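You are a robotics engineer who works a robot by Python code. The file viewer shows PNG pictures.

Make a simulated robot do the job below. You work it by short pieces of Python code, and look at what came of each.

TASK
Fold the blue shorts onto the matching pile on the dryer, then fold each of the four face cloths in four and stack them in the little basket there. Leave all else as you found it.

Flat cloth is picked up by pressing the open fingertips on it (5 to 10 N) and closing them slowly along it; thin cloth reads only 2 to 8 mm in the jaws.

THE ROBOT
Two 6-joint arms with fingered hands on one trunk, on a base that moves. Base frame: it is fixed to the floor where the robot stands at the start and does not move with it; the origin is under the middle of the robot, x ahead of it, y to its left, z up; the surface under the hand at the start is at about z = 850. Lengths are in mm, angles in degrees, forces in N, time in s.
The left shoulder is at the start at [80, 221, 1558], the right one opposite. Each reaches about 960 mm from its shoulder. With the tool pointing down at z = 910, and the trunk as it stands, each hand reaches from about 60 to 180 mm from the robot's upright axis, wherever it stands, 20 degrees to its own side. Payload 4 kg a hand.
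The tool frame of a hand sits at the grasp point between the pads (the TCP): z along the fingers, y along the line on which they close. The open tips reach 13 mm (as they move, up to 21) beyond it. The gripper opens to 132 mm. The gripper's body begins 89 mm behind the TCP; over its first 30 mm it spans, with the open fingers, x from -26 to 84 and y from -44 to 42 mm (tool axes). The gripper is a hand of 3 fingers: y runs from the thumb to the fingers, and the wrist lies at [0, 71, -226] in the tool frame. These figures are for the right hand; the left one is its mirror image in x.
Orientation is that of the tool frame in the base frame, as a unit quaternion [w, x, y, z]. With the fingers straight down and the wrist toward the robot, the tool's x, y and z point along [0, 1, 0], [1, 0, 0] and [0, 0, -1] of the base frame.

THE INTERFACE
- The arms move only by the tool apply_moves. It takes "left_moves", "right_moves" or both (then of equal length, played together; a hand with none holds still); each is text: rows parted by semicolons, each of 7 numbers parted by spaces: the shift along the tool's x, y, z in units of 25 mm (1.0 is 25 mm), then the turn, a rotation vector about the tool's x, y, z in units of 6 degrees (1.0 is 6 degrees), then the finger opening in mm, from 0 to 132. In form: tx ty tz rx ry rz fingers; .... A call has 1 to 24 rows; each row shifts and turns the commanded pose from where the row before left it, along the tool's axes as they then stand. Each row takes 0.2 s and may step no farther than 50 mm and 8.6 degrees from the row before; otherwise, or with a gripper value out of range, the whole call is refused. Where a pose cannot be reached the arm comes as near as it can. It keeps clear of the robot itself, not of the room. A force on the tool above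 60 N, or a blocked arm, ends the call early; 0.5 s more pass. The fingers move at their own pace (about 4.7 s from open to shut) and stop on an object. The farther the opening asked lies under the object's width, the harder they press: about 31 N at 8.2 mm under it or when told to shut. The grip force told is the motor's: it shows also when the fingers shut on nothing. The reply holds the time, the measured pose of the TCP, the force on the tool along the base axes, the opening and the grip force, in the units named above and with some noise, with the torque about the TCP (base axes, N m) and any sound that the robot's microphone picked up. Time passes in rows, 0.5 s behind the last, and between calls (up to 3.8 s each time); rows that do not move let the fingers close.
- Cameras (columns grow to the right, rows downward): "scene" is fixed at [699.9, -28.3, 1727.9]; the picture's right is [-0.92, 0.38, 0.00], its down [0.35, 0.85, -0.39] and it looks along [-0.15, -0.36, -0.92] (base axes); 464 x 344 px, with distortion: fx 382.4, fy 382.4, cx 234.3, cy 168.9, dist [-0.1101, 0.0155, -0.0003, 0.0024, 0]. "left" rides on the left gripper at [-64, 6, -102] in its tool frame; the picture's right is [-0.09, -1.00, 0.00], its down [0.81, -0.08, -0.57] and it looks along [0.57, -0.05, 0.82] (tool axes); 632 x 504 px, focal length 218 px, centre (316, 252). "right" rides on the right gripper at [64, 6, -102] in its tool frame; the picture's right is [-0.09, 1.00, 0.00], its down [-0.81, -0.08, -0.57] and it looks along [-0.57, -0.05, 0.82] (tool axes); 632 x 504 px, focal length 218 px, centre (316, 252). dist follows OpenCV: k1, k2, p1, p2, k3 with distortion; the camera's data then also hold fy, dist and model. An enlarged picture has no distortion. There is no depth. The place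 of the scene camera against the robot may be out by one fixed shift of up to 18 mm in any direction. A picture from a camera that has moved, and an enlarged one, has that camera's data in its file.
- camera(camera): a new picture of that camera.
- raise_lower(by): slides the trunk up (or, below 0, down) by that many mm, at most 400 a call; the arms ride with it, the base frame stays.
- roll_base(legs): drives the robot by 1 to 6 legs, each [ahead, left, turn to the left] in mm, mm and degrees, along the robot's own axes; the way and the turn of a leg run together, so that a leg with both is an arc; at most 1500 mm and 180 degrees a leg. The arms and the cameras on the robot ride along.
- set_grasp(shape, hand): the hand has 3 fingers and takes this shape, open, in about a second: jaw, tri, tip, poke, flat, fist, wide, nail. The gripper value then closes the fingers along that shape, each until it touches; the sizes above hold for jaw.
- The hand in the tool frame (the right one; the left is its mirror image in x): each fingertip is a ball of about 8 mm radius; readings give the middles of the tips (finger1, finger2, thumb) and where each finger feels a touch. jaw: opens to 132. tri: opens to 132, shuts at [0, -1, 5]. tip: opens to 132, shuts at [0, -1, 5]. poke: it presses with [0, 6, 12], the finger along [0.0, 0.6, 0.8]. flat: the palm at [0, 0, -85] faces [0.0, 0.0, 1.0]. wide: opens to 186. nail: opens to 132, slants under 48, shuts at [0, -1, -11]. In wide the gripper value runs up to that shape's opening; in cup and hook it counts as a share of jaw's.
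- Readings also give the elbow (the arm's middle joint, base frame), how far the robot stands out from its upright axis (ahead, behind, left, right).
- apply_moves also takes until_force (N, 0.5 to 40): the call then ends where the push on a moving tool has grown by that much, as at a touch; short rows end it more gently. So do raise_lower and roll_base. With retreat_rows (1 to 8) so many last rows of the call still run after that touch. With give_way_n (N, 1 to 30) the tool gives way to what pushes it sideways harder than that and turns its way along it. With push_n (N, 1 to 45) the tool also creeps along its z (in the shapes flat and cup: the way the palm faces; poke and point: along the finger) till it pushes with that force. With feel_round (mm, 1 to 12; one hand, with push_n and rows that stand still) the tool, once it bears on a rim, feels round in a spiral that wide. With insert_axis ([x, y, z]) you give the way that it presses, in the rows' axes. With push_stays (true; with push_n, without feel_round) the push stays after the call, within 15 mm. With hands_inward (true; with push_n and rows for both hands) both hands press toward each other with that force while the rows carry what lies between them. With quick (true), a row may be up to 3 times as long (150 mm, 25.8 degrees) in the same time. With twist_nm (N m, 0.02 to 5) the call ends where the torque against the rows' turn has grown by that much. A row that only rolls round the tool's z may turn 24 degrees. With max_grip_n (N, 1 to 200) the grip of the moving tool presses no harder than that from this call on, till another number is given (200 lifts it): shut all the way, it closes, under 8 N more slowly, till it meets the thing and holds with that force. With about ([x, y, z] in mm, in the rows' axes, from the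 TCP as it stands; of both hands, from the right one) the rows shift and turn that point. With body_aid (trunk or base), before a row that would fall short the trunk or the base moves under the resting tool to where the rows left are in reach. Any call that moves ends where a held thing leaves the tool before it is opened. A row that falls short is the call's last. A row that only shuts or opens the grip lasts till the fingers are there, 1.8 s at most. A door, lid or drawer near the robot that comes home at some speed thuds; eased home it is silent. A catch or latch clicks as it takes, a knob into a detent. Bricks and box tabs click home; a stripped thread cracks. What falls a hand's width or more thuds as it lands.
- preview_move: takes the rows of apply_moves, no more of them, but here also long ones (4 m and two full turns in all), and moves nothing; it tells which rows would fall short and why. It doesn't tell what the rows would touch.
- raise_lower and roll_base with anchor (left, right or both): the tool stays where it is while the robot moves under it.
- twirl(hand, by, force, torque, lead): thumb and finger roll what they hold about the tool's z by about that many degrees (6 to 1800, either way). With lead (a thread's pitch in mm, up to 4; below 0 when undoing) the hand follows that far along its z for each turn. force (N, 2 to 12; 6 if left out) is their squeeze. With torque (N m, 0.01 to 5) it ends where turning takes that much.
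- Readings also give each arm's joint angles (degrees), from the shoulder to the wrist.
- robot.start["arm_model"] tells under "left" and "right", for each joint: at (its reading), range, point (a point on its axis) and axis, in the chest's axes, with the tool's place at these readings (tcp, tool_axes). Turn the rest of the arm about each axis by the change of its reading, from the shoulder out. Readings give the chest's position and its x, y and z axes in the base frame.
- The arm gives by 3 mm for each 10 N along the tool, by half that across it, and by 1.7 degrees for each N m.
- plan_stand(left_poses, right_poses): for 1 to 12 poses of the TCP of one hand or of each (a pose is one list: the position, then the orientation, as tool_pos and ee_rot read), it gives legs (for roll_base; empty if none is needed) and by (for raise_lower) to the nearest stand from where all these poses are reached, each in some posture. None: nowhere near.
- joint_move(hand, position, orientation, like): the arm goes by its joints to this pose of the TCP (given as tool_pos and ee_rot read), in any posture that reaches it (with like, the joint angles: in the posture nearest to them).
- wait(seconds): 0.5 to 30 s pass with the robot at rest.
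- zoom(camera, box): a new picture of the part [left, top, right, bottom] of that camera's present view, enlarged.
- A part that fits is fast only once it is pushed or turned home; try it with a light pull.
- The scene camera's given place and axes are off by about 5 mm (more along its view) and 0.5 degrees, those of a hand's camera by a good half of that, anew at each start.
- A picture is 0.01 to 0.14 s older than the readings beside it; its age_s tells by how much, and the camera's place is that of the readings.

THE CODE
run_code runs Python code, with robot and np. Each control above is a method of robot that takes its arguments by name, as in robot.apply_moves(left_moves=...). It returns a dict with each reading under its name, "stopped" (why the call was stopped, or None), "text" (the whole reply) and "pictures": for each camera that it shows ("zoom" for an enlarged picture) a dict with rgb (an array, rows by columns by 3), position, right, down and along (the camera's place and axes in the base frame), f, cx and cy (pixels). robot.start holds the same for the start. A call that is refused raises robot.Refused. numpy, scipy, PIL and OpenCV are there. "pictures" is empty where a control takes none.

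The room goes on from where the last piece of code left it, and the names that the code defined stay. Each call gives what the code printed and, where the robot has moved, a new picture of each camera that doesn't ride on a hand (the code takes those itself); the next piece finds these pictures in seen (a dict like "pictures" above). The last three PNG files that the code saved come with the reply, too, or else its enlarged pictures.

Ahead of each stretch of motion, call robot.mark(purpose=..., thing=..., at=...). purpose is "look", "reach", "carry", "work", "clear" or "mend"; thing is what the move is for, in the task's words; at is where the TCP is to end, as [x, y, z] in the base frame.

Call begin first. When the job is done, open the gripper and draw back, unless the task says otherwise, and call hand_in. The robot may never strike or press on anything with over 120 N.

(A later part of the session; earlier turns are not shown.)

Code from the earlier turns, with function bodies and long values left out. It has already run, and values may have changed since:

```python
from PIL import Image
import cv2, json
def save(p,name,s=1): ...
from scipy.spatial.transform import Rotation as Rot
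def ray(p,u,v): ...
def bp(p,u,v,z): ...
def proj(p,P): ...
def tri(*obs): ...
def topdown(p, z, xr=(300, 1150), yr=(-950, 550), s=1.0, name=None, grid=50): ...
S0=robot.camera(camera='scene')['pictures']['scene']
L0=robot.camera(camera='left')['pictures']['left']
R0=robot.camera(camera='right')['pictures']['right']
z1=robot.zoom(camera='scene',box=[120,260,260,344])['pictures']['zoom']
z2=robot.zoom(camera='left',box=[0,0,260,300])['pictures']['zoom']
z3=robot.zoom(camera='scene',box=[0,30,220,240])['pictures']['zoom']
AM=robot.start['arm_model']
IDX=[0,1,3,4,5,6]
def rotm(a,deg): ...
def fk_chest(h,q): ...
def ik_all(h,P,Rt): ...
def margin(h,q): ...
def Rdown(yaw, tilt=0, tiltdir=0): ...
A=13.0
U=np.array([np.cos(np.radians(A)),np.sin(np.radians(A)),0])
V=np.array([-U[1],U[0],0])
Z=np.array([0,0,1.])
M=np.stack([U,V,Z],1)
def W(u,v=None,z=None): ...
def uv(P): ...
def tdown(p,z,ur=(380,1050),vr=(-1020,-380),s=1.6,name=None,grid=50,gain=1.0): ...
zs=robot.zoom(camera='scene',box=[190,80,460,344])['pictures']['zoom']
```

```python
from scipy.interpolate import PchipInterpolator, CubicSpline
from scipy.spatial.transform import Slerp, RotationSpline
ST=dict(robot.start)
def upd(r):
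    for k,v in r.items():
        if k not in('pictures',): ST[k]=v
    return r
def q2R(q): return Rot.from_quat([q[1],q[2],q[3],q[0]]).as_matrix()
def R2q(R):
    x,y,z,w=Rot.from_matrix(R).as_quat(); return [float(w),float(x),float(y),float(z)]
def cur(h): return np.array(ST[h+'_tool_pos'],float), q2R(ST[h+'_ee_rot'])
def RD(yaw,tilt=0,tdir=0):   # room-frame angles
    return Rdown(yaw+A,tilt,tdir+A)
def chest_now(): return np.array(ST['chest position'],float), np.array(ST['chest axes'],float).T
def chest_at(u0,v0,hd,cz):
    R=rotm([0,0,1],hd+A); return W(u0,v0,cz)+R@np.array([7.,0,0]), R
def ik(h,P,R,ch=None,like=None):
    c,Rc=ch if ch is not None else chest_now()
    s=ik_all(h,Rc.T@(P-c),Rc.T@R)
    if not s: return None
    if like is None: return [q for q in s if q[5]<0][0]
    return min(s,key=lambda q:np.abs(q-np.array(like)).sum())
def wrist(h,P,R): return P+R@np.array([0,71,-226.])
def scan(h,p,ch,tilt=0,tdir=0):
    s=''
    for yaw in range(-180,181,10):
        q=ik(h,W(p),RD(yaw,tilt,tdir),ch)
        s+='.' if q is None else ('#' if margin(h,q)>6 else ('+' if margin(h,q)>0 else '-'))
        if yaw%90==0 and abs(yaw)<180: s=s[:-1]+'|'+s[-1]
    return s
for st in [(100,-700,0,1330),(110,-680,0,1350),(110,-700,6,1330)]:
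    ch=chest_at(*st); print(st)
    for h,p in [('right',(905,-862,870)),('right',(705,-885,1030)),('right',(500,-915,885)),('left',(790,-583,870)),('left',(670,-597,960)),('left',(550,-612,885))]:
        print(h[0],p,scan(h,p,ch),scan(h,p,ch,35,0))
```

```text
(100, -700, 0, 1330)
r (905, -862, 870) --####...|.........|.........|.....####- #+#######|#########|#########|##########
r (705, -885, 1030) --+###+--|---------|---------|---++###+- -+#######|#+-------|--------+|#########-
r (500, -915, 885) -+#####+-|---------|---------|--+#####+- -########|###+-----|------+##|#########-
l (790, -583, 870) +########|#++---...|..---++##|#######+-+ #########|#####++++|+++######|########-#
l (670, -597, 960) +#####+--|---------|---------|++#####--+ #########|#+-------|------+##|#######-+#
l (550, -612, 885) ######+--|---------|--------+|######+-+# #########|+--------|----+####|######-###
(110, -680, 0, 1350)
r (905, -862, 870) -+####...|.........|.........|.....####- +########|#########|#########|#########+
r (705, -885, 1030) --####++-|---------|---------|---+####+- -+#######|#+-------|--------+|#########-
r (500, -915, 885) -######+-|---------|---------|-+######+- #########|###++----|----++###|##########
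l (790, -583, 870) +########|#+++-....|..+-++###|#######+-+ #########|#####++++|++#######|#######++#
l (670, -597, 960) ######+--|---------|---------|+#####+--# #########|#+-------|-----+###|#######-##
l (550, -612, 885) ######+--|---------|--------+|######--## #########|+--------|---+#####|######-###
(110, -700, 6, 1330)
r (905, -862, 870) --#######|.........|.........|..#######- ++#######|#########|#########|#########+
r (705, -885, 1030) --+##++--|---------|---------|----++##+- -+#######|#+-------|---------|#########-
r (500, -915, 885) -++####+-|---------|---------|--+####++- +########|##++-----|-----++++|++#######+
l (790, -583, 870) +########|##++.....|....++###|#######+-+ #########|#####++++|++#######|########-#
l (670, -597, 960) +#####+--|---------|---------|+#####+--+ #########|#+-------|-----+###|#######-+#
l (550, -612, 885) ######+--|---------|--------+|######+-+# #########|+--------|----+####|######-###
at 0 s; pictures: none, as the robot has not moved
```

```python
YAW={'left':-13.,'right':-13.}
def par2R(p):
    t=np.hypot(p[4],p[5]); return RD(p[3],t,np.degrees(np.arctan2(p[5],p[4])))
def getpar(h):
    P,R=cur(h); Rr=M.T@R; z=Rr[:,2]
    t=np.degrees(np.arccos(np.clip(-z[2],-1,1))); d=np.arctan2(z[1],z[0])
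    if t>1e-4: Rr=rotm(np.cross([0,0,-1],[np.cos(d),np.sin(d),0]),-t)@Rr
    yaw=np.degrees(np.arctan2(Rr[1,1],Rr[0,1])); yaw=YAW[h]+(yaw-YAW[h]+180)%360-180; YAW[h]=yaw
    return np.array([*uv(P),yaw,t*np.cos(d),t*np.sin(d),GRIP[h]])
GRIP={'left':132.,'right':132.}
def mkpath(wp,v=40,w=7.5,ease=True,nmax=24,start=None):
    """wp: {hand:[pose,...]} ; pose=(u,v,z,yaw,tu,tv,grip), None keeps the previous value"""
    K={}
    for h,l in wp.items():
        pts=[getpar(h) if start is None else np.array(start[h],float)]
        for p in l:
            p=list(p)+[None]*(7-len(p)); pts.append(np.array([pts[-1][i] if p[i] is None else p[i] for i in range(7)],float))
        K[h]=np.array(pts)
    n=len(next(iter(K.values())))
    def seg(a,b): return max(np.linalg.norm(a[:3]-b[:3])/v, np.degrees(Rot.from_matrix(par2R(a).T@par2R(b)).magnitude())/w if abs(a[3]-b[3])<120 else abs(a[3]-b[3])/w,1e-3)
    t=np.r_[0,np.cumsum([max(max(seg(K[h][i],K[h][i+1]) for h in K),0.05) for i in range(n-1)])]
    F={h:PchipInterpolator(t,K[h]) for h in K}
    tt=np.linspace(0,t[-1],201); D={h:F[h](tt) for h in K}
    s=np.r_[0,np.cumsum([max(max(seg(D[h][i],D[h][i+1]) for h in K),1e-3) for i in range(200)])]
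    N=int(np.ceil(s[-1]+(2 if ease else 0))); N=max(N,2 if ease else 1)
    if nmax and N>nmax: N=nmax
    wt=np.ones(N)
    if ease and N>=5: wt[0]=wt[-1]=0.35; wt[1]=wt[-2]=0.75
    elif ease and N>=3: wt[0]=wt[-1]=0.5
    ss=np.cumsum(wt)/wt.sum()*s[-1]
    ti=np.interp(ss,s,tt)
    return {h:np.vstack([K[h][:1],F[h](ti)]) for h in K}
def torows(ps):
    out=[];mx=[0,0]
    P,R=W(ps[0][:3]),par2R(ps[0])
    for p in ps[1:]:
        P2,R2=W(p[:3]),par2R(p)
        t=R.T@(P2-P); rv=np.degrees(Rot.from_matrix(R.T@R2).as_rotvec())
        mx=[max(mx[0],np.linalg.norm(t)),max(mx[1],np.linalg.norm(rv))]
        out.append(' '.join('%.4f'%x for x in [*(t/25),*(rv/6)])+' %.1f'%np.clip(p[6],0,186)); P,R=P2,R2
    return out,mx
def check(path,ch=None,q0=None,verbose=True):
    res={}
    for h,ps in path.items():
        q=np.array(ST[h+'_joint angles'] if q0 is None else q0[h]); ms=[];jump=0;top=0;qs=[]
        for p in ps[1:]:
            P,R=W(p[:3]),par2R(p); q2=ik(h,P,R,ch,like=q)
            if q2 is None: ms.append(-99); continue
            jump=max(jump,np.abs(q2-q).max()); q=q2; ms.append(int(margin(h,q))); qs.append(q)
        res[h]=q
        if verbose: print(h,len(ps)-1,'rows, max',np.round(torows(ps)[1],1),'margins',ms,'jump %.0f'%jump,'end q',np.round(q))
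    return res
def preview(path):
    r=robot.preview_move(**{h+'_moves':'; '.join(torows(ps)[0]) for h,ps in path.items()}); print(r['text'])
def rep(r,hs=('left','right')):
    upd(r)
    print('t',r.get('clock'),'stopped:',r.get('stopped'),'chest',ST['chest position'][2])
    for h in hs:
        p=getpar(h); print(' ',h,np.round(p[:6],1),'w',ST[h+'_grip_width'],'gf',ST[h+'_finger_force'],'F',np.round(uv(ST[h+'_ft_force']),1))
    for line in r['text'].split('\n'):
        k=line.split(':')[0]
        if not any(k.startswith(x) for x in ['clock','left_tool','right_tool','left_ee','right_ee','left_ft','right_ft','left_mom','right_mom','left_grip','right_grip','left_finger_f','right_finger_f','left_shape','right_shape','left_fingertips','right_fingertips','left_joint','right_joint','left_elbow','right_elbow','trunk travel','robot x','stands out','chest']): print('   >',line)
def run(path,**kw):
    rows={h:torows(ps)[0] for h,ps in path.items()}
    n=len(next(iter(rows.values())))
    for i in range(0,n,24):
        r=robot.apply_moves(**{h+'_moves':'; '.join(rw[i:i+24]) for h,rw in rows.items()},**kw)
        for h,ps in path.items():
            j=min(i+24,n); GRIP[h]=float(ps[j][6]); YAW[h]=float(ps[j][3])
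        rep(r,tuple(path))
        if r['stopped']: break
    return r
def cam(c): return robot.camera(camera=c)['pictures'][c]
def zoom(c,box): return robot.zoom(camera=c,box=[int(x) for x in box])['pictures']['zoom']
def mark(purpose,thing,p): robot.mark(purpose=purpose,thing=thing,at=[float(round(x)) for x in W(p[:3])])
print(getpar('left'),getpar('right'))
# robot now: heading -13 in the room frame; poses given relative to it
def rel(a,l,z,yaw,tilt,g):
    P=uv([a,l,z]); return (P[0],P[1],z,yaw-A,tilt*np.cos(np.radians(-A)),tilt*np.sin(np.radians(-A)),g)
p1=mkpath({'left':[rel(545,40,1020,70,12,90),rel(540,110,1170,150,25,55)],'right':[rel(575,-200,1000,-72,14,90),rel(560,-170,1170,-155,25,55)]},v=45,w=8)
check(p1); preview(p1)
```

```text
[ 5.34210762e+02 -1.91068343e+02  9.85800000e+02 -1.30000000e+01
 -6.07334258e-02  9.71937984e-02  1.32000000e+02] [ 5.34727895e+02 -3.51085913e+02  9.42000000e+02 -1.30000000e+01
 -1.57927172e-01  3.64603604e-02  1.32000000e+02]
left 22 rows, max [19.1  7.5] margins [2, 0, 0, 1, 2, 5, 7, 10, 14, 18, 22, 26, 29, 33, 37, 33, 30, 27, 24, 21, 15, 12] jump 9 end q [-14.  -3.   0. 128.   7. -63. 159.]
right 22 rows, max [20.1  7.8] margins [0, -1, -2, -2, -1, 0, 2, 4, 8, 11, 15, 20, 24, 28, 33, 36, 33, 29, 26, 23, 20, 16] jump 10 end q [ -4.  -2.   0. 127.  14. -63. 156.]
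right hand would fall short: row 2, 3, 4, 5, 6, 7, 8, 9, 10, 11, 12, 13, 14, 15, 16, 17, 18, 19, 20, 21, 22 (row 2: joint 5 at its end (1 is at the shoulder); short by 5.0 mm and 6.0 degrees; another posture of the arm reaches the last pose; with body_aid the robot looks for a place from which the rows are in reach)
left fingertips at the last pose, as now bent (base frame): [[487.0, 159.0, 1142.0], [477.0, 138.0, 1137.0], [598.0, 74.0, 1195.0]]
right fingertips at the last pose, as now bent (base frame): [[504.0, -211.0, 1141.0], [494.0, -190.0, 1136.0], [621.0, -138.0, 1197.0]]
at 0 s; pictures: scene
```

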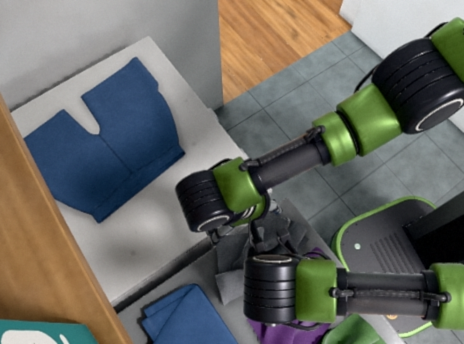

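```python
p1=mkpath({'left':[rel(565,-55,990,12,7,120),rel(545,40,1030,75,16,90),rel(540,110,1170,150,25,55)],
           'right':[rel(600,-220,948,-10,9,120),rel(580,-200,1010,-78,18,90),rel(560,-170,1170,-155,25,55)]},v=45,w=7.9)
check(p1)
r=robot.preview_move(**{h+'_moves':'; '.join(torows(ps)[0]) for h,ps in p1.items()}); print(r['text'])
if 'fall short' not in r['text'] or 'no row' in r['text']:
    mark('reach','blue shorts',(905,-862,870))
    run(p1)
    L1=cam('left');R1=cam('right');save(L1,'a.png',2);save(R1,'b.png',2)
```

```text
left 23 rows, max [18.5  7.6] margins [2, 1, 2, 4, 5, 7, 10, 12, 15, 17, 21, 24, 28, 32, 35, 35, 32, 29, 26, 23, 21, 15, 12] jump 10 end q [-14.  -3.   0. 128.   7. -63. 159.]
right 23 rows, max [19.6  7.6] margins [0, 0, 0, 0, 0, 2, 3, 6, 8, 11, 14, 18, 22, 26, 31, 35, 36, 33, 29, 26, 23, 20, 16] jump 10 end q [ -4.  -2.   0. 127.  14. -63. 156.]
right hand would fall short: row 2, 4 (row 2: joint 5 at its end (1 is at the shoulder); short by 3.0 mm and 3.0 degrees; another posture of the arm reaches the last pose; with body_aid the robot looks for a place from which the rows are in reach)
left fingertips at the last pose, as now bent (base frame): [[488.0, 159.0, 1142.0], [477.0, 138.0, 1137.0], [599.0, 74.0, 1195.0]]
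right fingertips at the last pose, as now bent (base frame): [[504.0, -211.0, 1140.0], [494.0, -189.0, 1136.0], [621.0, -137.0, 1197.0]]
at 0 s; pictures: scene
```

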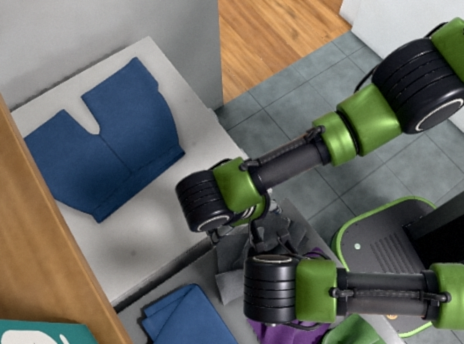

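```python
p1=mkpath({'left':[rel(565,-58,990,8,9,120),rel(545,40,1030,75,18,90),rel(540,110,1170,150,25,55)],
           'right':[rel(602,-221,944,-5,11,120),rel(580,-200,1010,-78,21,90),rel(560,-170,1170,-155,25,55)]},v=45,w=7.9)
check(p1)
mark('reach','blue shorts',(905,-862,870))
run(p1)
L1=cam('left');R1=cam('right');save(L1,'a.png',2);save(R1,'b.png',2)
```

```text
left 23 rows, max [19.2  7.8] margins [2, 1, 2, 4, 6, 8, 10, 12, 15, 18, 21, 25, 28, 32, 36, 36, 33, 29, 26, 24, 21, 15, 12] jump 12 end q [-14.  -3.   0. 128.   7. -63. 159.]
right 23 rows, max [20.1  7.8] margins [0, 0, 1, 1, 2, 3, 5, 7, 9, 12, 16, 19, 23, 27, 32, 36, 36, 33, 29, 26, 23, 20, 16] jump 11 end q [ -4.  -2.   0. 127.  14. -63. 156.]
t 1.9 stopped: None chest 1558.2
  left [ 534.7 -184.5  989.8   -8.2    6.1   -1.4] w 123.6 gf 0.1 F [-0.9 -0.4 -0.6]
  right [ 5.366e+02 -3.513e+02  9.406e+02 -1.360e+01  2.500e+00 -5.000e-01] w 123.4 gf 0.0 F [-0.1 -0.2  0. ]
   > right hand out of reach, approached as far as the arm can: row 2 (row 2: joint 5 at its end (1 is at the shoulder); short by 2.0 mm and 6.0 degrees)
   > left joints allow a turn about the tool's z of: [0.0, -130.0]
   > right joints allow a turn about the tool's z of: [170.0, -170.0]
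at 2 s; pictures: scene, a.png, b.png
```

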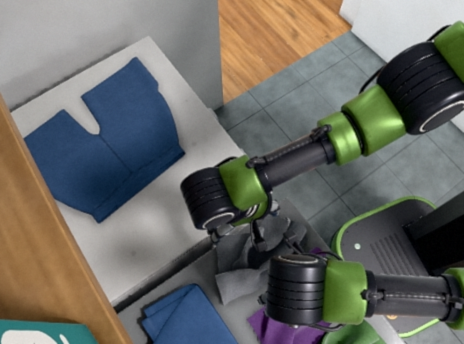

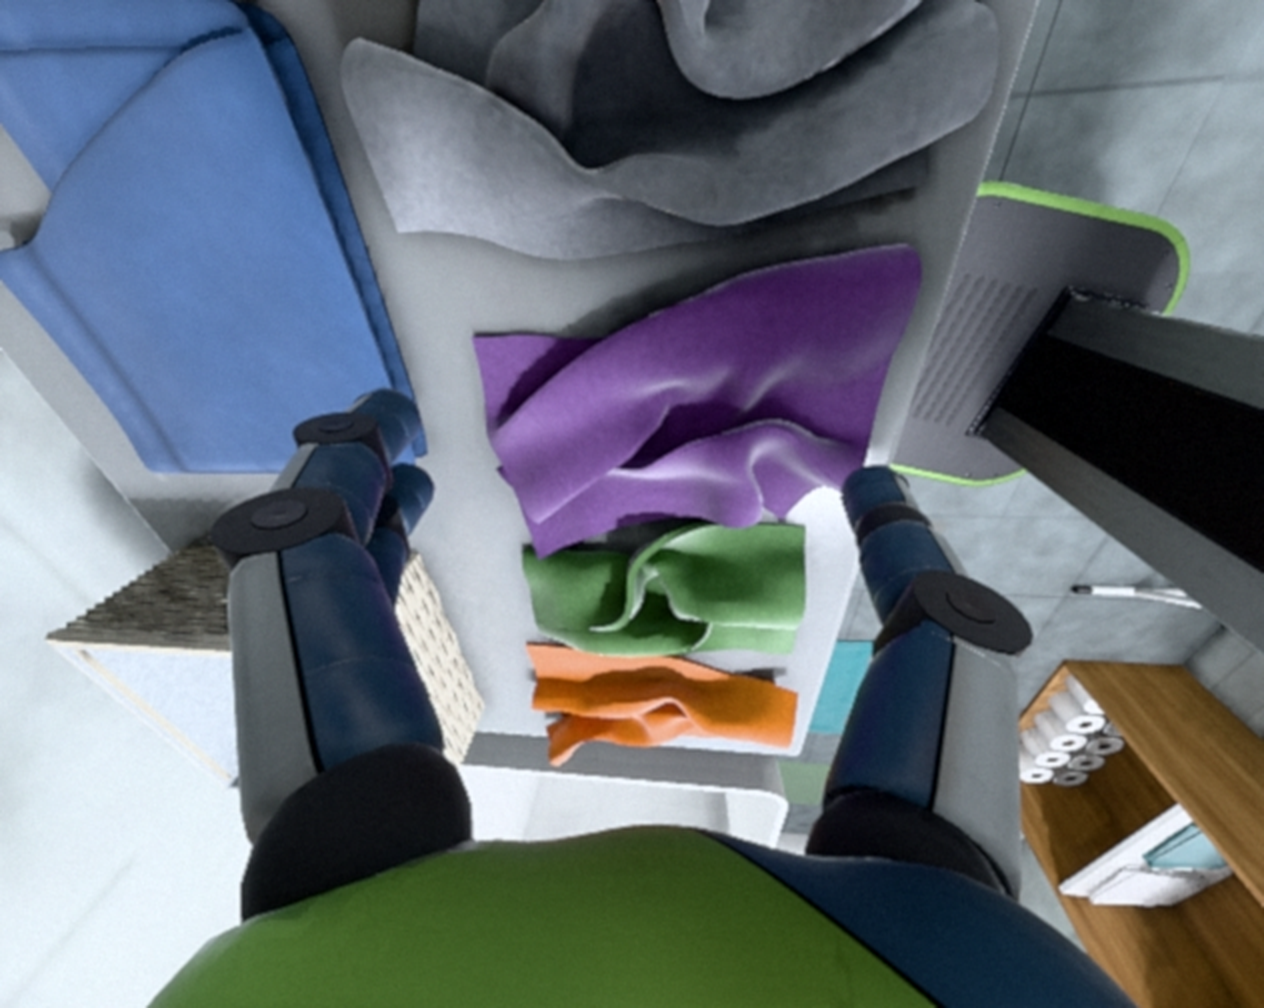

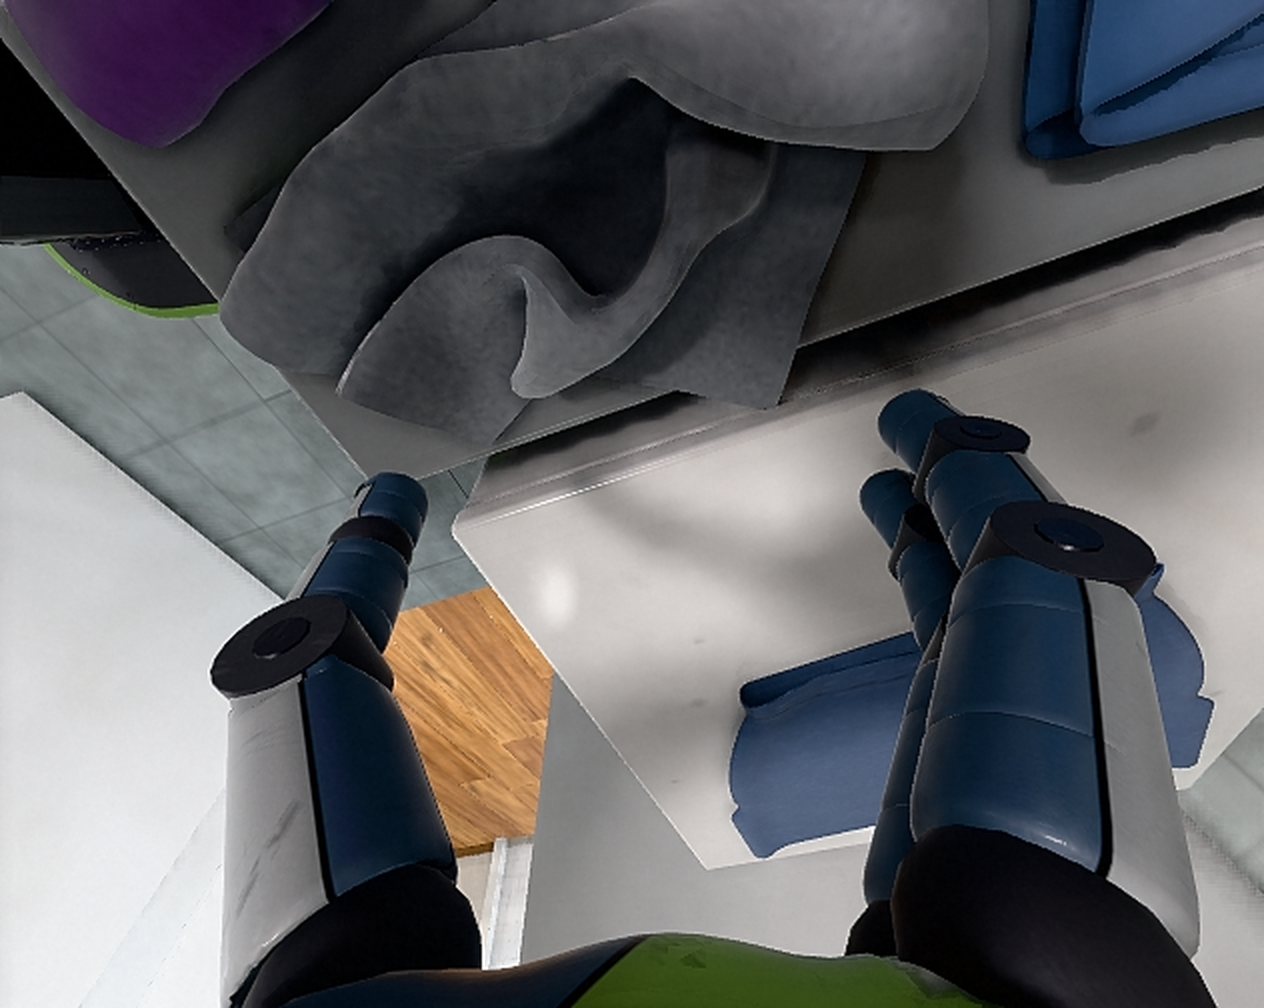

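```python
np.set_printoptions(suppress=True,linewidth=200)
YAW={'left':-8.,'right':-13.}; GRIP={'left':123.,'right':123.}
print(ST['left_joint angles'],ST['right_joint angles'])
def pv(path):
    r=robot.preview_move(**{h+'_moves':'; '.join(torows(ps)[0][:24]) for h,ps in path.items()})
    t='\n'.join(l for l in r['text'].split('\n') if 'fingertips' not in l); print('preview:',t); return 'would fall short' not in t
p1=mkpath({'left':[rel(575,-45,1000,20,13,115),rel(555,40,1040,80,20,90),rel(540,110,1170,150,25,55)],
           'right':[rel(645,-221,955,-14,13,115),rel(610,-200,1020,-80,23,90),rel(560,-170,1170,-155,25,55)]},v=45,w=7.9)
check(p1); pv(p1)
```

```text
[-27.5, 36.0, 0.0, 51.4, 19.6, -115.2, 36.1] [0.1, 36.1, 0.0, 42.3, 0.4, -115.7, 0.6]
left 23 rows, max [17.6  7.4] margins [1, 2, 5, 7, 9, 11, 14, 16, 19, 22, 25, 29, 32, 36, 38, 35, 32, 29, 26, 23, 21, 15, 12] jump 8 end q [-14.  -3.   0. 128.   7. -63. 159.]
right 23 rows, max [19.1  7.5] margins [1, 4, 6, 6, 6, 7, 9, 11, 13, 16, 19, 22, 26, 30, 34, 38, 38, 34, 30, 27, 23, 20, 16] jump 10 end q [ -4.  -2.   0. 127.  14. -63. 156.]
preview: every row is in reach
at 2 s; pictures: scene
```

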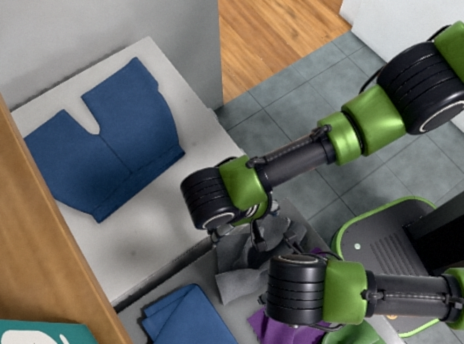

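```python
run(p1)
print(p1['left'][-1].round(1),p1['right'][-1].round(1))
print(ST['stands out'],ST['robot x, y, heading'])
L1=cam('left');R1=cam('right');save(L1,'a.png',2);save(R1,'b.png',2)
```

```text
t 7.8 stopped: None chest 1558.3
  left [ 550.3  -14.5 1169.4  136.8   24.6   -5.8] w 54.8 gf 0.0 F [ 0.3 -0.8 -1.3]
  right [ 505.6 -290.2 1171.1 -168.2   24.6   -5.8] w 54.8 gf 0.1 F [-0.1  0.2 -0.2]
   > left joints allow a turn about the tool's z of: [80.0, -10.0]
   > right joints allow a turn about the tool's z of: [10.0, -80.0]
[ 550.9  -14.3 1170.   137.    24.4   -5.6   55. ] [ 507.4 -291.6 1170.  -168.    24.4   -5.6   55. ]
[600.0, 290.0, 310.0, 300.0] [-1.8, -0.7, 0.1]
at 8 s; pictures: scene, a.png, b.png
```

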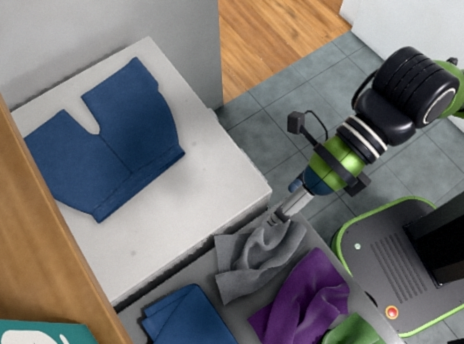

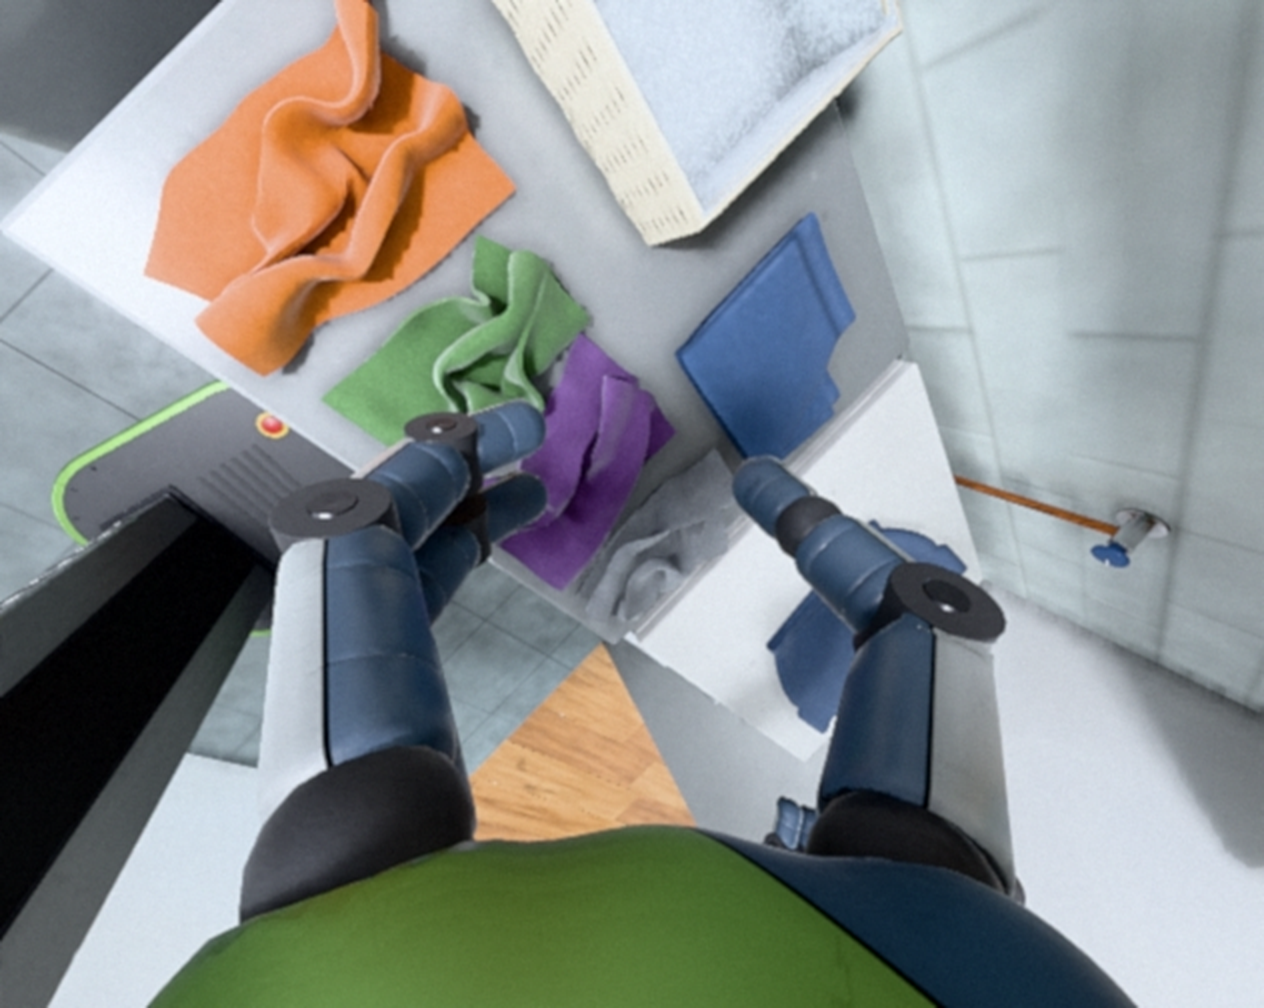

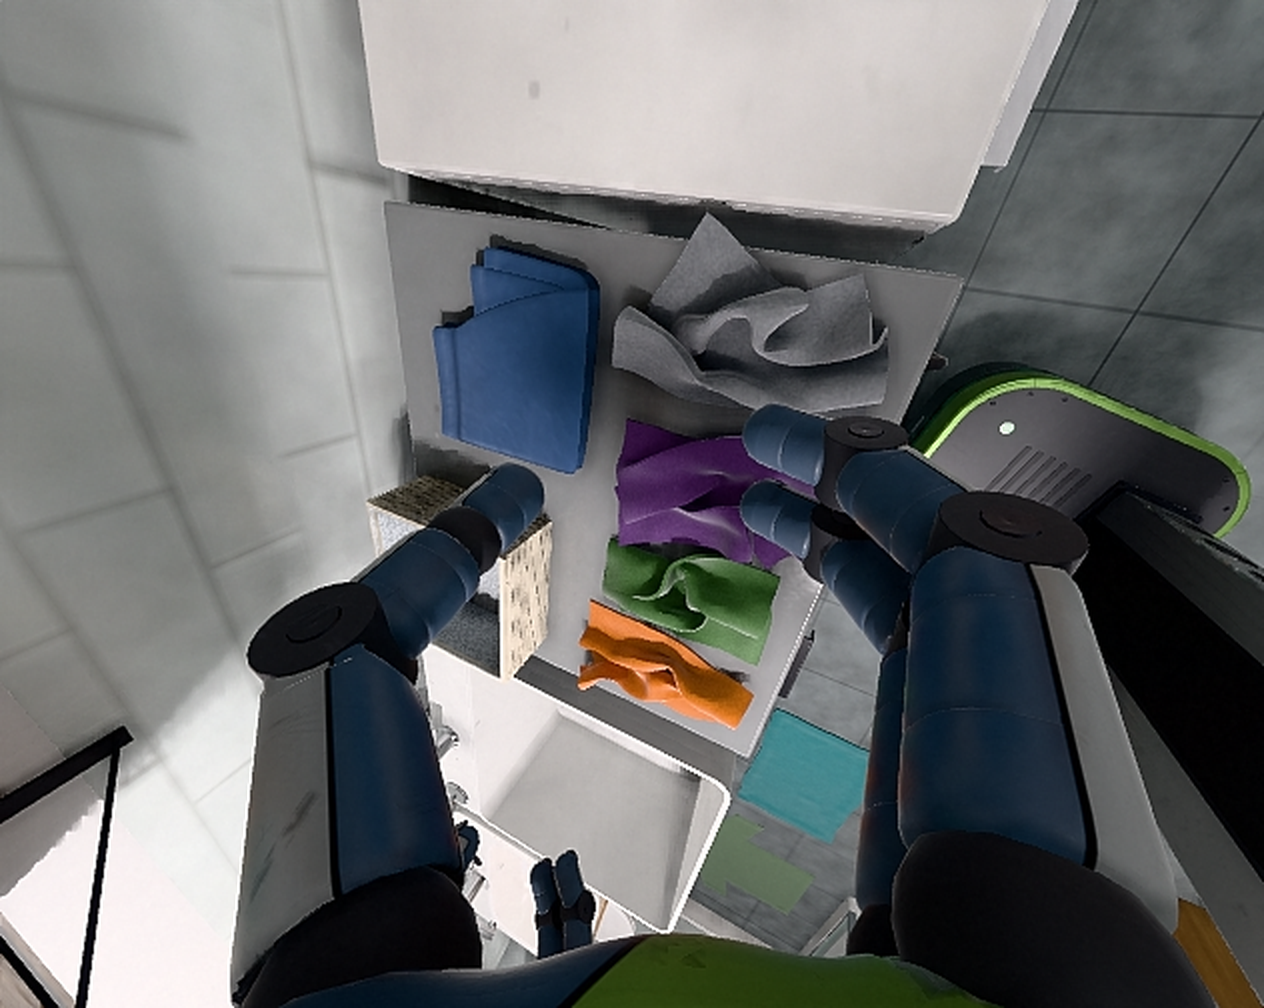

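```python
S1=cam('scene')
ZS_cl=zoom('scene',[195,200,395,344])
ZL_or=zoom('left',[50,0,290,192]); ZL_gp=zoom('left',[150,105,390,320]); ZL_b=zoom('left',[230,0,470,192])
ZR_a=zoom('right',[270,90,470,250]); ZR_b=zoom('right',[260,200,440,370]); ZR_c=zoom('right',[170,90,330,350])
def T(*o):
    X,e=tri(*o); return uv(X).round(1),e
print('rim NR',T((L1,702/2,230/2),(R1,501/2,556/2)))
print('rim FR',T((L1,903/2,30/2),(R1,369/2,502/2),(L0,35/2,733/2)))
print('bottom NR',T((L1,648/2,246/2),(R1,551/2,521/2),(L0,411/2,587/2)))
print('rim NL',T((R1,505/2,679/2),(L0,481/2,810/2)))
print('bottom NL',uv(bp(R1,548/2,636/2,850)).round(),uv(bp(L0,499/2,724/2,850)).round())
print('pile FL',T((L1,812/2,212/2),(R1,441/2,436/2),(L0,118/2,542/2)))
print('pile NL',T((L1,677/2,354/2),(R1,578/2,473/2)))
print('pile waist R',T((L1,856/2,320/2),(R1,433/2,327/2)))
print('dryer NL',T((L1,2/2,230/2),(R1,747/2,756/2),(L0,816/2,727/2)))
print('dryer NR',T((L1,618/2,643/2),(R1,965/2,277/2),(R0,391/2,476/2)))
print('dryer FR',T((L1,901/2,358/2),(R1,384/2,203/2)))
print('washer FL',T((L1,915/2,364/2),(R1,380/2,162/2)))
print('washer NL',T((L1,636/2,641/2),(R1,957/2,221/2),(R0,465/2,520/2)))
print('spot',T((R1,534/2,90/2),(R0,1172/2,434/2)),uv(bp(S0,400/3,760/3,850)))
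kw=dict(ur=(380,1000),vr=(-420,320),s=1.5)
tdown(L1,860,name='a.png',**kw);tdown(R1,860,name='b.png',**kw);save(ZS_cl,'c.png',2.5)
```

```text
rim NR (array([726.2, -36.2, 952. ]), [1.4, 1.4])
rim FR (array([931.8, -35.2, 950.3]), [2.3, 1.8, 3.2])
bottom NR (array([725.2, -35.9, 854.4]), [1.2, 2.4, 2.2])
rim NL (array([770.3, 271.2, 888.9]), [4.5, 4.5])
bottom NL [723. 180. 850.] [722. 168. 850.]
pile FL (array([ 877.4, -118.1,  874.8]), [1.4, 4.1, 3.0])
pile NL (array([ 683.8, -123.4,  871.9]), [1.4, 1.4])
pile waist R (array([ 877.1, -247.3,  876.9]), [0.7, 0.7])
dryer NL (array([395.7, 228.3, 848.4]), [3.5, 4.4, 3.1])
dryer NR (array([ 398.5, -365. ,  848.1]), [6.8, 5.9, 1.1])
dryer FR (array([ 938.7, -358.9,  861.5]), [6.9, 6.9])
washer FL (array([ 965.3, -397.6,  844.3]), [1.6, 1.6])
washer NL (array([ 414. , -401.8,  837.1]), [5.3, 4.4, 5.7])
spot (array([ 763.7, -456.2,  858. ]), [2.3, 2.3]) [ 769.92762526 -454.88951032  850.        ]
at 8 s; pictures: a.png, b.png, c.png
```

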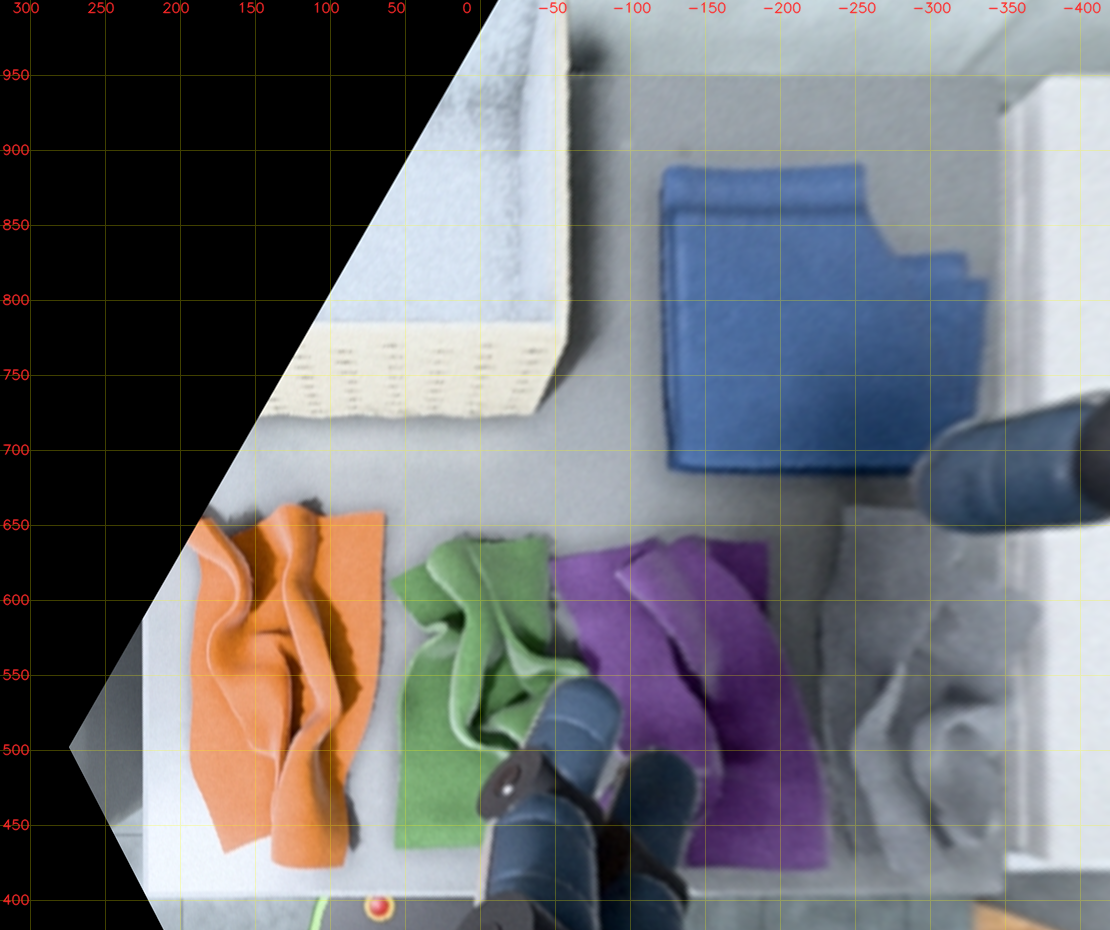

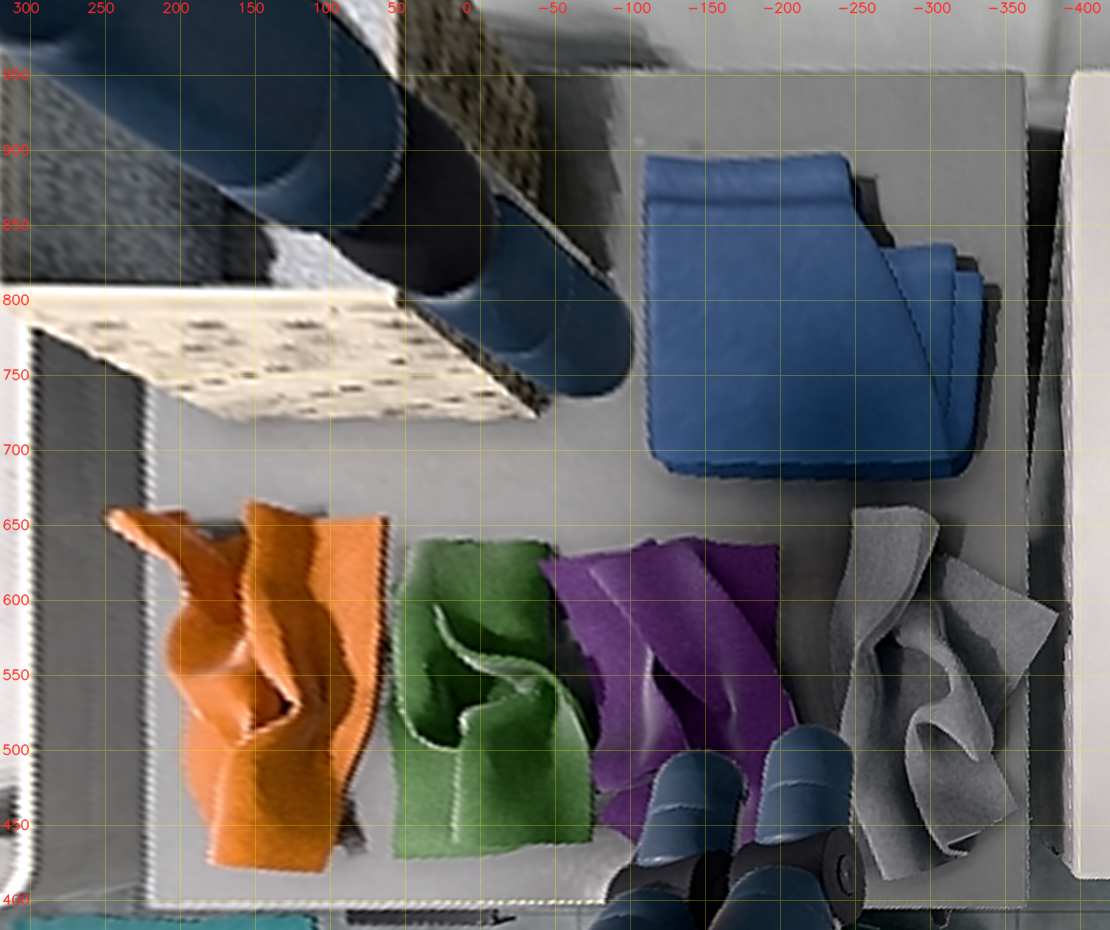

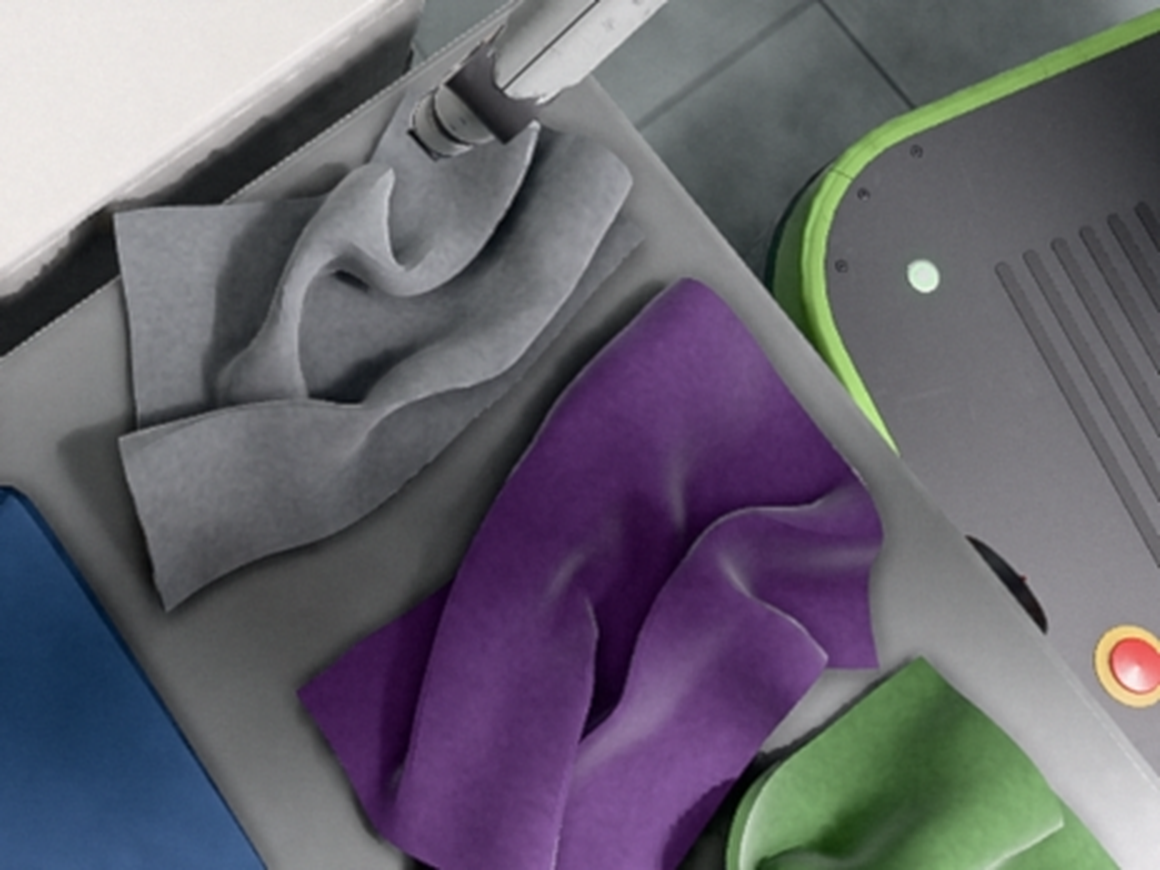

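```python
def base_now():
    x,y,hd=ST['robot x, y, heading']; p=uv([x,y,0]); return np.array([p[0],p[1],hd-A])
r=robot.roll_base(legs=[[0,0,12.9],[110,-690,0]]); YAW['left']+=13;YAW['right']+=13; rep(r); print(base_now())
if not r['stopped']:
    r=robot.raise_lower(by=-200); rep(r); print(base_now())
L2=cam('left');R2=cam('right');S2=cam('scene')
save(L2,'a.png',2);save(R2,'b.png',2)
```

```text
t 18.4 stopped: stopped in leg 2: the robot was blocked (base on something outside, ahead, 0.26 m up); the commanded pose is now the measured one chest 1558.2
  left [ 622.7 -420.2 1169.3  149.8   25.1   -0.1] w 55.0 gf 0.1 F [ 0.5  0.1 -1.5]
  right [ 641.7 -698.5 1170.9 -155.1   25.1   -0. ] w 54.8 gf 0.1 F [-0.5  0.3  0. ]
   > stops so far: 1
   > stopped in leg 2: the robot was blocked (base on something outside, ahead, 0.26 m up); the commanded pose is now the measured one
[  83.02859944 -526.77867428    0.2       ]
at 18 s; pictures: scene, a.png, b.png
```

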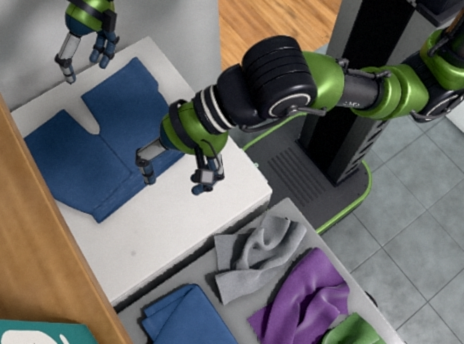

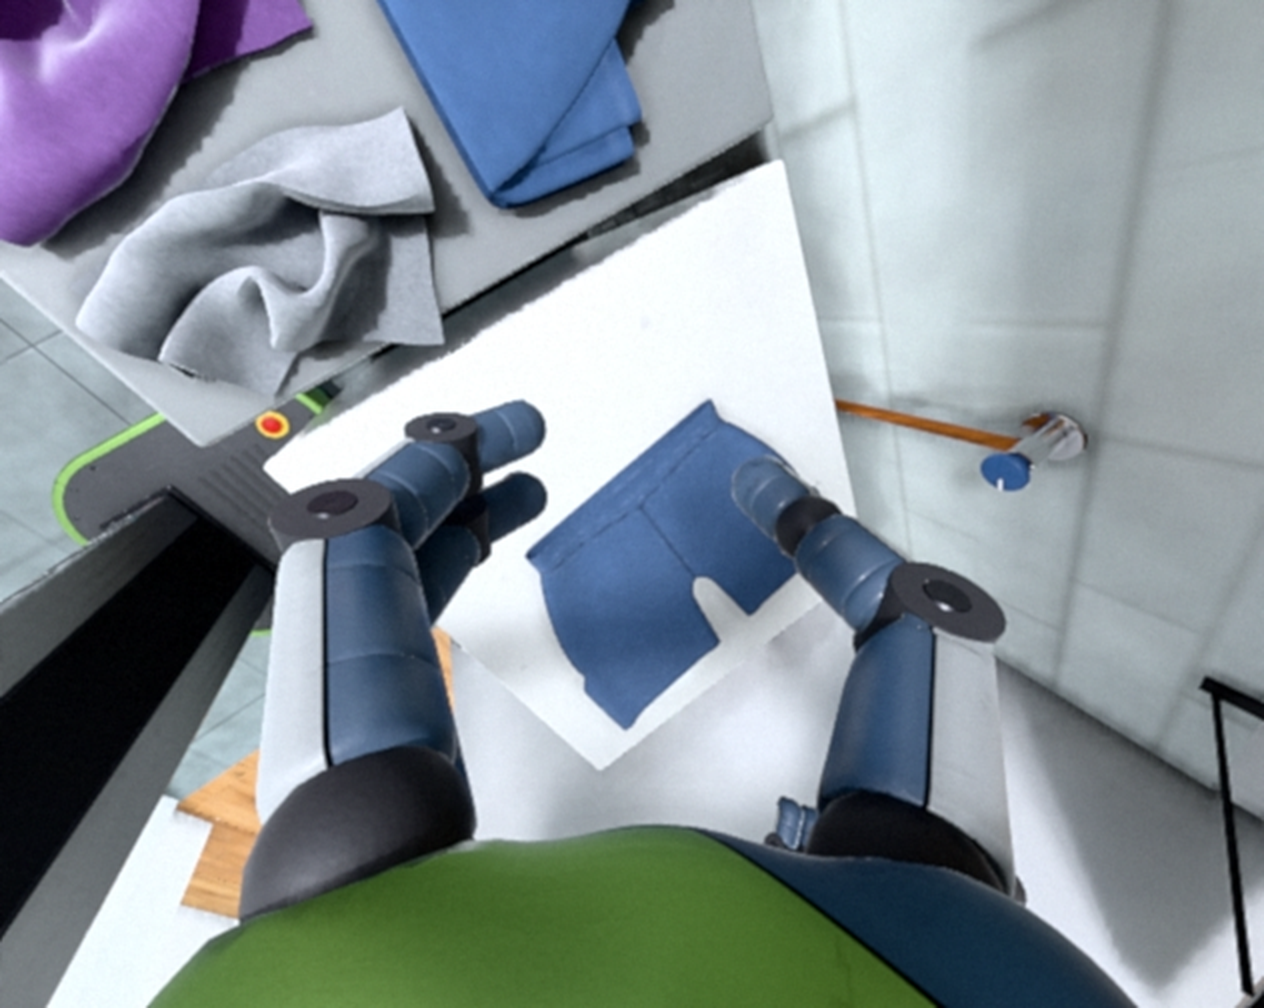

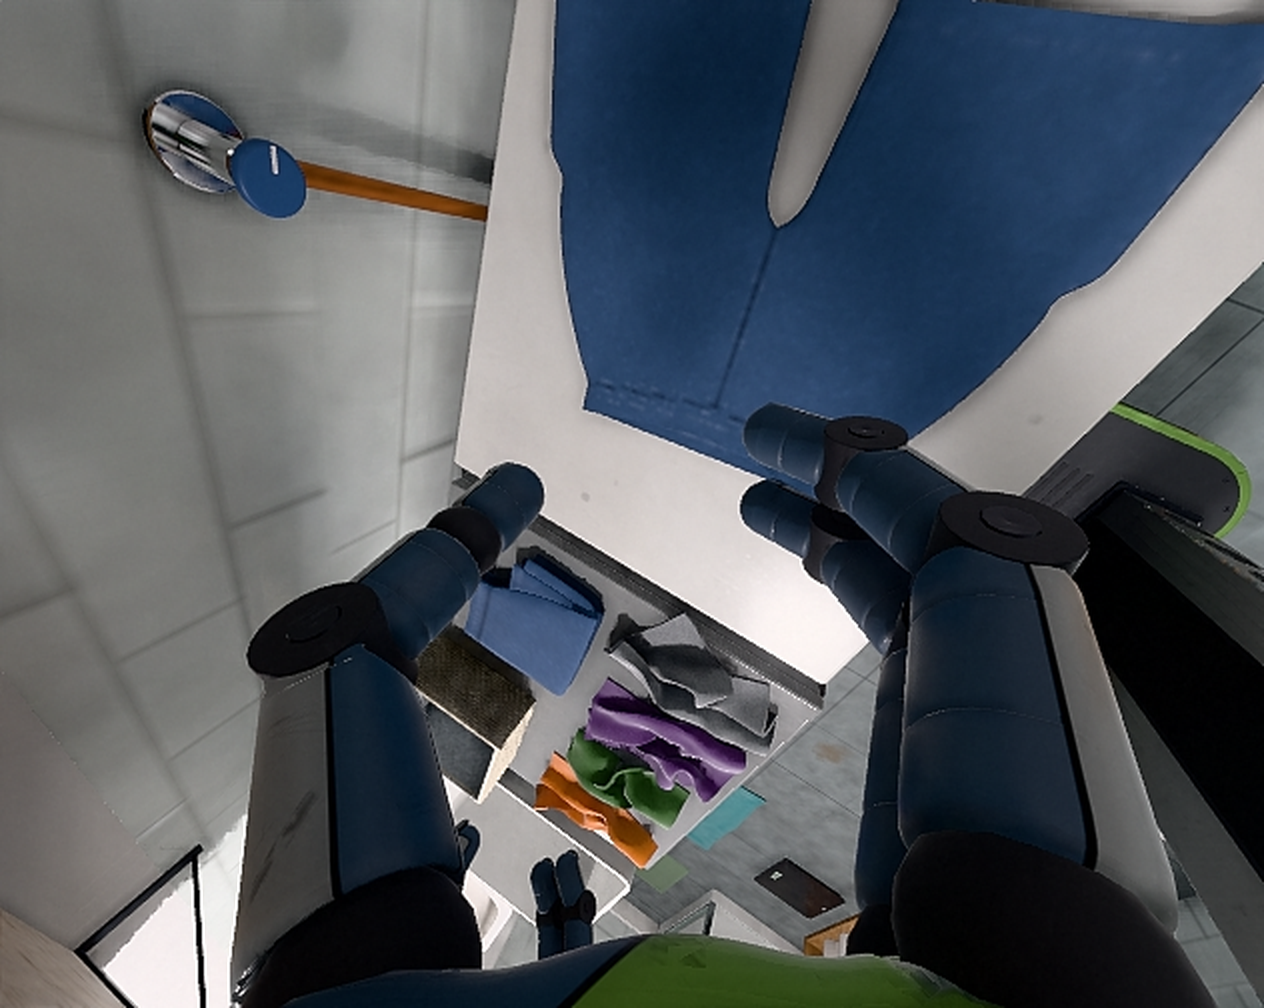

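```python
print('estop',tri((L1,272/2,424/2),(S1,392,312)))
print('led',tri((R1,1007/2,428/2),(S1,357.5,246.5)))
for z in (250,300,350):
    print(z,[bp(S1,*px,z).round() for px in [(337,258),(372,305),(336,240),(405,197),(400,336),(460,310)]])
print('tap',T((L2,1005/2,470/2),(R2,268/2,178/2)),T((L2,1058/2,437/2),(R2,192/2,140/2)))
print('tap L1',T((L1,1109/2,554/2),(R2,268/2,178/2)))
print('bracket R',T((R1,128/2,732/2),(R2,197/2,849/2)))
print('bracket L',bp(L2,1205/2,685/2,1200), uv(ray(L2,1205/2,685/2)[0]),uv(ray(L2,1205/2,685/2)[1]))
for px in [(80,950),(0,895),(20,1000)]:
    o,d=ray(R2,px[0]/2,px[1]/2); print(px,uv(o).round(),uv(d).round(3))
tdown(R2,856,name='a.png',gain=1.3); tdown(L2,856,name='b.png')
save(zoom('right',[0,330,200,504]),'c.png',1.5)
```

```text
estop (array([176.86887051, 137.35776588, 339.99091978]), [4.9, 4.9])
led (array([ 117.01686853, -126.73290013,  188.45967363]), [2.5, 2.5])
250 [array([ 234., -115.,  250.]), array([195.,  94., 250.]), array([ 204., -180.,  250.]), array([-150., -224.,  250.]), array([153., 235., 250.]), array([-110.,  254.,  250.])]
300 [array([ 250., -112.,  300.]), array([212.,  90., 300.]), array([ 221., -174.,  300.]), array([-121., -217.,  300.]), array([171., 226., 300.]), array([-82., 244., 300.])]
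350 [array([ 265., -109.,  350.]), array([229.,  86., 350.]), array([ 238., -169.,  350.]), array([ -92., -211.,  350.]), array([190., 217., 350.]), array([-55., 235., 350.])]
tap (array([ 956.9, -693.7, 1056.9]), [1.9, 1.9]) (array([1017.4, -694.8, 1062.3]), [1.6, 1.6])
tap L1 (array([ 957. , -693.7, 1055.3]), [3.3, 3.3])
bracket R (array([1009.8,  155.6, 1207. ]), [2.4, 2.4])
bracket L [1185.18366462 -677.3680382  1200.        ] [ 604.29841905 -361.81075265 1272.8       ] [ 0.57297972 -0.81284518 -0.10477096]
(80, 950) [ 618. -760. 1272.] [0.393 0.918 0.052]
(0, 895) [ 618. -760. 1272.] [0.49  0.869 0.062]
(20, 1000) [ 618. -760. 1272.] [0.393 0.914 0.097]
at 18 s; pictures: a.png, b.png, c.png
```

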